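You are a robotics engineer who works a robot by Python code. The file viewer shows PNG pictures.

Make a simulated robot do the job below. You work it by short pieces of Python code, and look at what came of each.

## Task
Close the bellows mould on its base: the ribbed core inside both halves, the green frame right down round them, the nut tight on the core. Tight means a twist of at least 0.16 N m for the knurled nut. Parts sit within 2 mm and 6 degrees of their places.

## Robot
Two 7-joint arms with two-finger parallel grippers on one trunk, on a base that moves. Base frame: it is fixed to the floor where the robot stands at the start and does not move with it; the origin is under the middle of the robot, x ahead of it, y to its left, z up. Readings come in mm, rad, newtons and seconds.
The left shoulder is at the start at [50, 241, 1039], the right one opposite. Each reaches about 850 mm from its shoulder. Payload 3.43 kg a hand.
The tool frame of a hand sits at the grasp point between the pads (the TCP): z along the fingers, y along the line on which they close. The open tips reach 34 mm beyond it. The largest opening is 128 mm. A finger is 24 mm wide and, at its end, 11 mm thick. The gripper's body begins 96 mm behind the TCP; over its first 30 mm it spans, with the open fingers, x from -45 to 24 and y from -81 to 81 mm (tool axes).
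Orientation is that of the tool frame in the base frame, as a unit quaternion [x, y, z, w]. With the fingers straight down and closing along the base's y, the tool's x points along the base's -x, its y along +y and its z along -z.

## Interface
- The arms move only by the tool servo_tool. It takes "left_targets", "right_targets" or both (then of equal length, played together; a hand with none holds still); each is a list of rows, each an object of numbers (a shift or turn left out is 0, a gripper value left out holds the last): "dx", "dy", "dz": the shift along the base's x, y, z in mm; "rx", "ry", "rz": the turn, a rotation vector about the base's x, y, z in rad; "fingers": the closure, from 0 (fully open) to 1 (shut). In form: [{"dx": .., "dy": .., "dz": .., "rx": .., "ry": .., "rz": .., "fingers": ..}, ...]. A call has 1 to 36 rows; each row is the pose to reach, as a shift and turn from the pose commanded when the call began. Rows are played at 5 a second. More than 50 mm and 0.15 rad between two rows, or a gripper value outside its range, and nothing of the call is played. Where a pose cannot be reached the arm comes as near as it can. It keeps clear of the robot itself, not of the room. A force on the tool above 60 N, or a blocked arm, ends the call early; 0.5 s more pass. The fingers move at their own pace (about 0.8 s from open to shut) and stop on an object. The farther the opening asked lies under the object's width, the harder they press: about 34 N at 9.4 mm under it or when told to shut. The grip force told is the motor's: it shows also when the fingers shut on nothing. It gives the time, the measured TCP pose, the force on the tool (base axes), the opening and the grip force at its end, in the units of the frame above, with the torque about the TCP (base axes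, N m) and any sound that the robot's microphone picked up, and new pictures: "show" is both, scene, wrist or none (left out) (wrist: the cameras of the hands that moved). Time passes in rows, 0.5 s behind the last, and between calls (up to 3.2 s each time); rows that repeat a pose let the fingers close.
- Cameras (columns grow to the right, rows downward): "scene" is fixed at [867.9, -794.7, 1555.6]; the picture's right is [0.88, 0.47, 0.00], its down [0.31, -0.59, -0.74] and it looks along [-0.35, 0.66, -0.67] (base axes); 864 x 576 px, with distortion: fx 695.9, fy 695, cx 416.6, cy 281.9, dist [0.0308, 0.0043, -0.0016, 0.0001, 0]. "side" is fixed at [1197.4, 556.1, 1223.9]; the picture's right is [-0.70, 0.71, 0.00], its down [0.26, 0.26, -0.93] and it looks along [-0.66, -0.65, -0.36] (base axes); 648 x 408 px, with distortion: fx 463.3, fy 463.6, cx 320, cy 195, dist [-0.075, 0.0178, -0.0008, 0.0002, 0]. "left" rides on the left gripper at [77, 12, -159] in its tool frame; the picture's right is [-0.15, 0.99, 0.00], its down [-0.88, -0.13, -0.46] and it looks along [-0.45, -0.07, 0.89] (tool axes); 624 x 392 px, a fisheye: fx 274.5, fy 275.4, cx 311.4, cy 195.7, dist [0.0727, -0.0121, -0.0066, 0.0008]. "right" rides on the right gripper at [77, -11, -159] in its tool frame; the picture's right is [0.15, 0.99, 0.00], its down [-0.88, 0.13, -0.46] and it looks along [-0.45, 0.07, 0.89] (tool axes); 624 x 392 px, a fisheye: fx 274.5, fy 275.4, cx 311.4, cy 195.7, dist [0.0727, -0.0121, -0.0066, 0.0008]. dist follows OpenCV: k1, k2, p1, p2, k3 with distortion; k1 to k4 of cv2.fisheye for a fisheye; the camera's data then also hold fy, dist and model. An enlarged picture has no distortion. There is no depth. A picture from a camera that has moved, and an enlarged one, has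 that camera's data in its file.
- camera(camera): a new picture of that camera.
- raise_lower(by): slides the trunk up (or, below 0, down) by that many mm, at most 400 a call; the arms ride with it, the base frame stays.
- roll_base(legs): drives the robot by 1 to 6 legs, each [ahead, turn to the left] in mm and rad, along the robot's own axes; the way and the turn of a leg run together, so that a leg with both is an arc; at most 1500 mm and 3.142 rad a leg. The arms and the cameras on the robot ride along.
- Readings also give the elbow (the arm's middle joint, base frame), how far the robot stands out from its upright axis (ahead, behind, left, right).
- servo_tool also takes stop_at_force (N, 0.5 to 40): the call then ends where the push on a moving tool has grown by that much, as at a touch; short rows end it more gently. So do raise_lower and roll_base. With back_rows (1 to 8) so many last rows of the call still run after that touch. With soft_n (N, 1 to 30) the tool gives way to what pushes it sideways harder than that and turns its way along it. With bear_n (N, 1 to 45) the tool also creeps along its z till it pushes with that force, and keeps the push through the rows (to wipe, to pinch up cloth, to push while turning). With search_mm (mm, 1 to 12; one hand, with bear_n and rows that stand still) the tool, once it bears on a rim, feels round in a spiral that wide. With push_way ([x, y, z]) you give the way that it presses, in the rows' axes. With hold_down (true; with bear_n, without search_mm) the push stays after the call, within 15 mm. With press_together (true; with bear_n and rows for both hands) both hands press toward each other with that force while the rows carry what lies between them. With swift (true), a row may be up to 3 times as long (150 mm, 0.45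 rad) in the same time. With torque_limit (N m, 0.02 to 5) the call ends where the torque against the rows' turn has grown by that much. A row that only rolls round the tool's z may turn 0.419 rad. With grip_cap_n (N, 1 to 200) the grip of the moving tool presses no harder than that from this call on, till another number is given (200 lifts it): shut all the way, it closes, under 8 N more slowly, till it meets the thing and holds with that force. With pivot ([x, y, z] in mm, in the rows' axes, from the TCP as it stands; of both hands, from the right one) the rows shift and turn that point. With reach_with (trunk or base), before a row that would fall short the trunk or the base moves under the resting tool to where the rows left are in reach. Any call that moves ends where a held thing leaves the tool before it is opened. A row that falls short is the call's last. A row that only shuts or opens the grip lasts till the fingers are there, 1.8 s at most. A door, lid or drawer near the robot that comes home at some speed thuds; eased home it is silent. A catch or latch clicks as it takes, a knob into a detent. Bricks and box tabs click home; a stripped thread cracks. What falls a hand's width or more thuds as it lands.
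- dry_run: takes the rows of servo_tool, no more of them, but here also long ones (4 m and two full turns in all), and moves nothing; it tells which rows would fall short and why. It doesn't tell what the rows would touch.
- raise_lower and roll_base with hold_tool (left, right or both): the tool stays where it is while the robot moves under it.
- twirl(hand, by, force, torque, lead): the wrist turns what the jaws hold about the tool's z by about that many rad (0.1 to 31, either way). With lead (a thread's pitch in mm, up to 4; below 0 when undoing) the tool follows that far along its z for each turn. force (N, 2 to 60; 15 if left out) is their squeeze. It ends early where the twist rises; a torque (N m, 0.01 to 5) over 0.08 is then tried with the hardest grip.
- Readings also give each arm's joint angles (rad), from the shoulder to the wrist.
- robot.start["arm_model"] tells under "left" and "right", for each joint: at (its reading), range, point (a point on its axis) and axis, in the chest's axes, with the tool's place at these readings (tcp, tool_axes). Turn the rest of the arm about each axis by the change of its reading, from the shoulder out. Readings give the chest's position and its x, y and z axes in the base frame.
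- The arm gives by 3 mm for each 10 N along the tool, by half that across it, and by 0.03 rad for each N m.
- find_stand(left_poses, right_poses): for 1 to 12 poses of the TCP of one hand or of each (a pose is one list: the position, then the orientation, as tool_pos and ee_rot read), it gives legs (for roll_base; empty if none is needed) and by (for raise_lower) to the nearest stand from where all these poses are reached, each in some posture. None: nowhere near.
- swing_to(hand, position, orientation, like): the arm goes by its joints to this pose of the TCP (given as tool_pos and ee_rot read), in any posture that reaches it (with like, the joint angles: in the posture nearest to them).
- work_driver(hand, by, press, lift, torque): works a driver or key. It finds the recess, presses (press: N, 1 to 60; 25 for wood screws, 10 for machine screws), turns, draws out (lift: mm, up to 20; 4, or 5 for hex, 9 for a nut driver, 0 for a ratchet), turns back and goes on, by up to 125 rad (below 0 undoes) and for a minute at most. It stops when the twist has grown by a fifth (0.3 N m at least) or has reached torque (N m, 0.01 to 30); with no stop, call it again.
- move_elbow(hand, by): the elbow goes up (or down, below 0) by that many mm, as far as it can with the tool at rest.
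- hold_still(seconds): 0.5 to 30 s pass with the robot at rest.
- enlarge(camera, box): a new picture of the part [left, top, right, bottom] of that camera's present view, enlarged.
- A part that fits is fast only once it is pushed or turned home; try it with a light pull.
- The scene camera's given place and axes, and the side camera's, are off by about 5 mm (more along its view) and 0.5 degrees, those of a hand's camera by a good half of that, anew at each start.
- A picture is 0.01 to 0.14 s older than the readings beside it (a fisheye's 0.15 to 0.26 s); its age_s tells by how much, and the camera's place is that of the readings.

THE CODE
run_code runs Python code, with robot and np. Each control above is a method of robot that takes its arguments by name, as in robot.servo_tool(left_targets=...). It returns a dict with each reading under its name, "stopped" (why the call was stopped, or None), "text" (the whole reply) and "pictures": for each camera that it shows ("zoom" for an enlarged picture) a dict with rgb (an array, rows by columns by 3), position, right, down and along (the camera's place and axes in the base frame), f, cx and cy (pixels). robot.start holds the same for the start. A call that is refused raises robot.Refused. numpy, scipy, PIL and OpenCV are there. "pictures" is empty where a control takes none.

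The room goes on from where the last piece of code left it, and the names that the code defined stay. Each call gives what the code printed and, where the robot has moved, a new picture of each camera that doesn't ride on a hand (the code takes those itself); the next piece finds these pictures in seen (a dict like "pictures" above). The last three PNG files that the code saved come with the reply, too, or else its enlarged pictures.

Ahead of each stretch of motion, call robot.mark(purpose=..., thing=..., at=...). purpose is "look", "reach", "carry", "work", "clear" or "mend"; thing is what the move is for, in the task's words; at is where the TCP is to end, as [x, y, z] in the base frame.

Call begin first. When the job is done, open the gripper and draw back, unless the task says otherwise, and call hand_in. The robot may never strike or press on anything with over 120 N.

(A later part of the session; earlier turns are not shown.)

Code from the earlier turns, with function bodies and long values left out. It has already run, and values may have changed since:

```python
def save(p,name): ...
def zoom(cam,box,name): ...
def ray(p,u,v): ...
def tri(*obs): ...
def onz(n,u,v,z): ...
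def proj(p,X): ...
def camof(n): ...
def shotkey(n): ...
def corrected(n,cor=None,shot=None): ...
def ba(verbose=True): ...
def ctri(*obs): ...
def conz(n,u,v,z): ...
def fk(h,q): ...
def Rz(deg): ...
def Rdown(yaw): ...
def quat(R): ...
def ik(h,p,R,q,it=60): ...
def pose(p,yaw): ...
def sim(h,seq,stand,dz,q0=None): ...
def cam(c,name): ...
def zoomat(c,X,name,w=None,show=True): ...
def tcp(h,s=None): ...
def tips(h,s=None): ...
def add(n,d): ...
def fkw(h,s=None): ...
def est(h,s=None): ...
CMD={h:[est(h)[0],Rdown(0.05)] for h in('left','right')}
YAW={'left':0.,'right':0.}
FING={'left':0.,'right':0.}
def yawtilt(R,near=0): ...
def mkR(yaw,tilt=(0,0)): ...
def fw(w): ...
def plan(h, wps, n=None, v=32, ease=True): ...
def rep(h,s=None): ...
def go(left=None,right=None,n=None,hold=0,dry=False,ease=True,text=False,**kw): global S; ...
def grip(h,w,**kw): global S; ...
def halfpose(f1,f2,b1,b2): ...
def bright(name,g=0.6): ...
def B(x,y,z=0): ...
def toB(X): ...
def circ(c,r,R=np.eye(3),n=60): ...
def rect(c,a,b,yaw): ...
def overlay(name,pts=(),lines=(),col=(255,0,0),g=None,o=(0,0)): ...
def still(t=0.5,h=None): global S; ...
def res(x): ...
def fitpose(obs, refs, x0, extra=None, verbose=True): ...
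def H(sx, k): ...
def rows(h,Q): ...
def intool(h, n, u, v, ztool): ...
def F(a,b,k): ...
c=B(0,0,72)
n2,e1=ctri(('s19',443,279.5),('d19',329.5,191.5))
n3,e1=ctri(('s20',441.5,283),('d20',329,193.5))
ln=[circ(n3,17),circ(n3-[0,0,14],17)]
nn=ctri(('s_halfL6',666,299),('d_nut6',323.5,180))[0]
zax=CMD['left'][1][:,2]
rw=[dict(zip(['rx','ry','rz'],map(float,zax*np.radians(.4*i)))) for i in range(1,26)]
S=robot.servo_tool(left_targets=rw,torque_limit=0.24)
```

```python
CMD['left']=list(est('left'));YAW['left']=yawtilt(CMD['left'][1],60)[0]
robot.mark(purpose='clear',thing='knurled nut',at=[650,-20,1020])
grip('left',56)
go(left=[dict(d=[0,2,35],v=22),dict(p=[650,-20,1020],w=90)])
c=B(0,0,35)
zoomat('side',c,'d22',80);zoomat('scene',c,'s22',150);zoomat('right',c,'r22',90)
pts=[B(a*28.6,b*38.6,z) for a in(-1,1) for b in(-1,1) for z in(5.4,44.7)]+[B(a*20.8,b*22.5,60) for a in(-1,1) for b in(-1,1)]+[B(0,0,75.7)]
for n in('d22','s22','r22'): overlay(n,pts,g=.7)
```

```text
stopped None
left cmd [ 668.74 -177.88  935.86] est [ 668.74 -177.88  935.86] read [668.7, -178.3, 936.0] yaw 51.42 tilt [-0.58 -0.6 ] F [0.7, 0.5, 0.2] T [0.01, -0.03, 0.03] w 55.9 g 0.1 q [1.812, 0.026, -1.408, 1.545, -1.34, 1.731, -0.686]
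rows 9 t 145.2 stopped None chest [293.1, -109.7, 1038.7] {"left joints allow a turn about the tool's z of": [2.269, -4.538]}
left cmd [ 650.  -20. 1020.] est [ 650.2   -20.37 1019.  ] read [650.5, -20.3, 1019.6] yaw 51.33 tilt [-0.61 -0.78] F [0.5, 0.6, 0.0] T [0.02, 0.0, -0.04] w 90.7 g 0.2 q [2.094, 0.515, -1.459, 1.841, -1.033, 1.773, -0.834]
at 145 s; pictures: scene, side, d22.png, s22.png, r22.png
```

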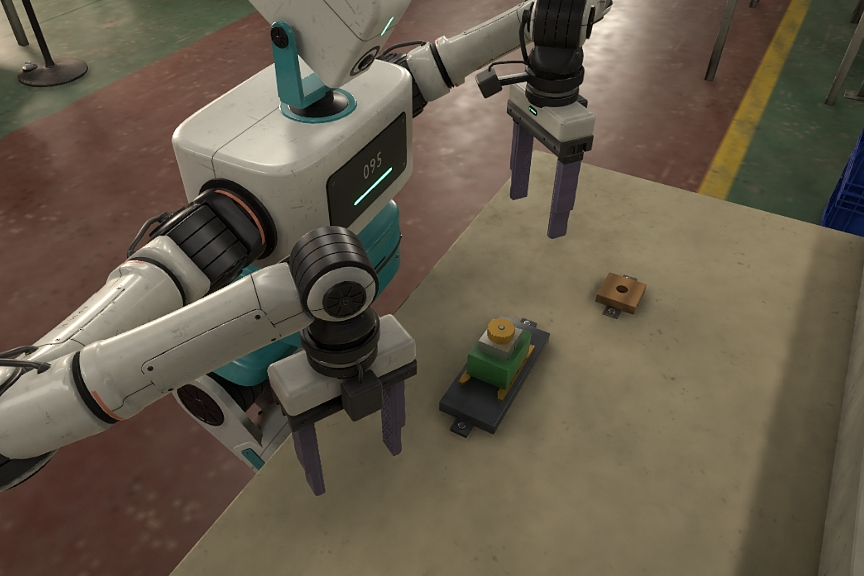

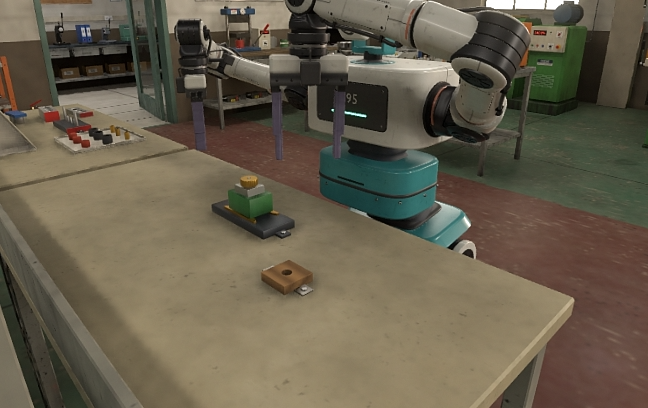

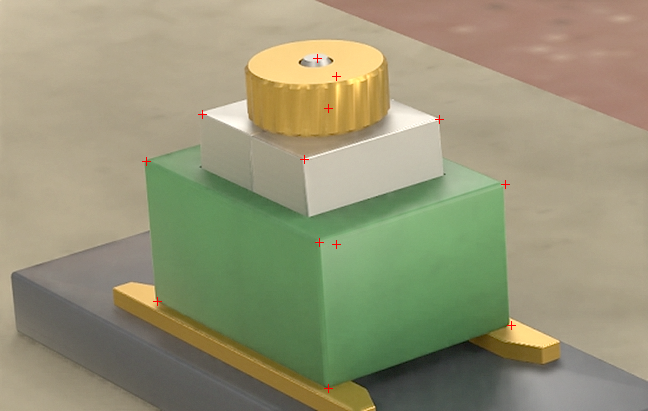

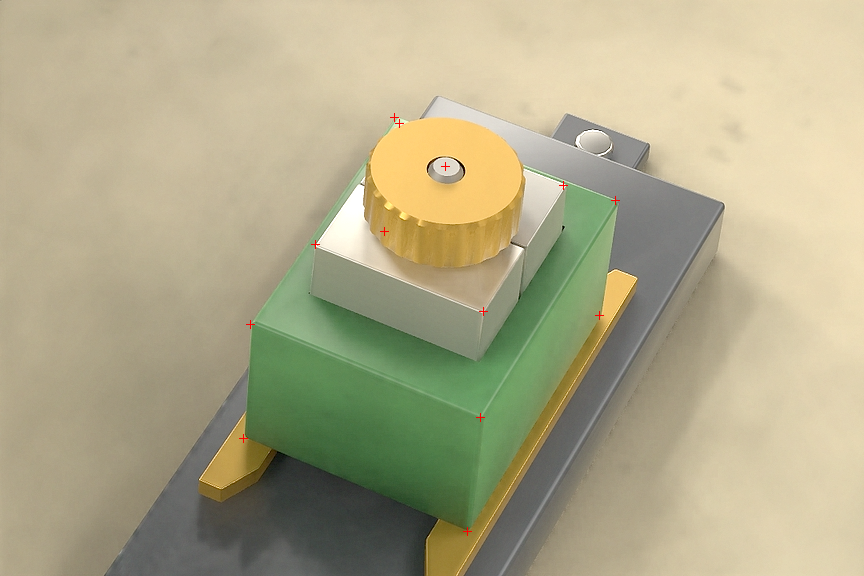

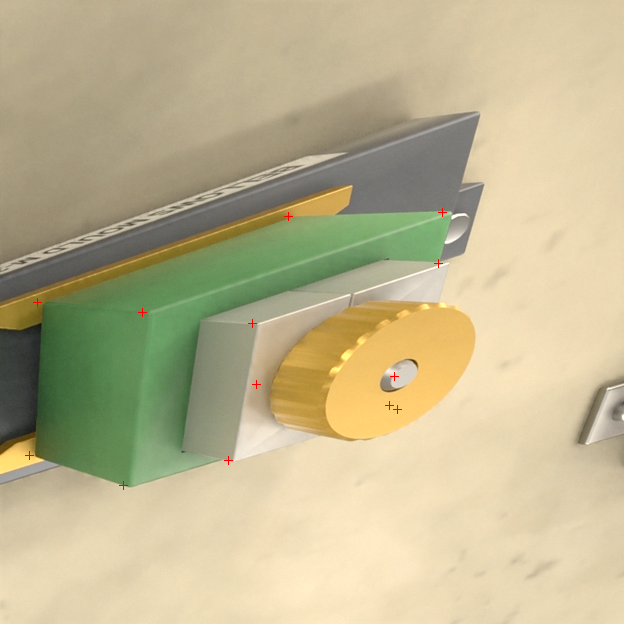

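Request:
hand_in()

```text
Handed in.
```

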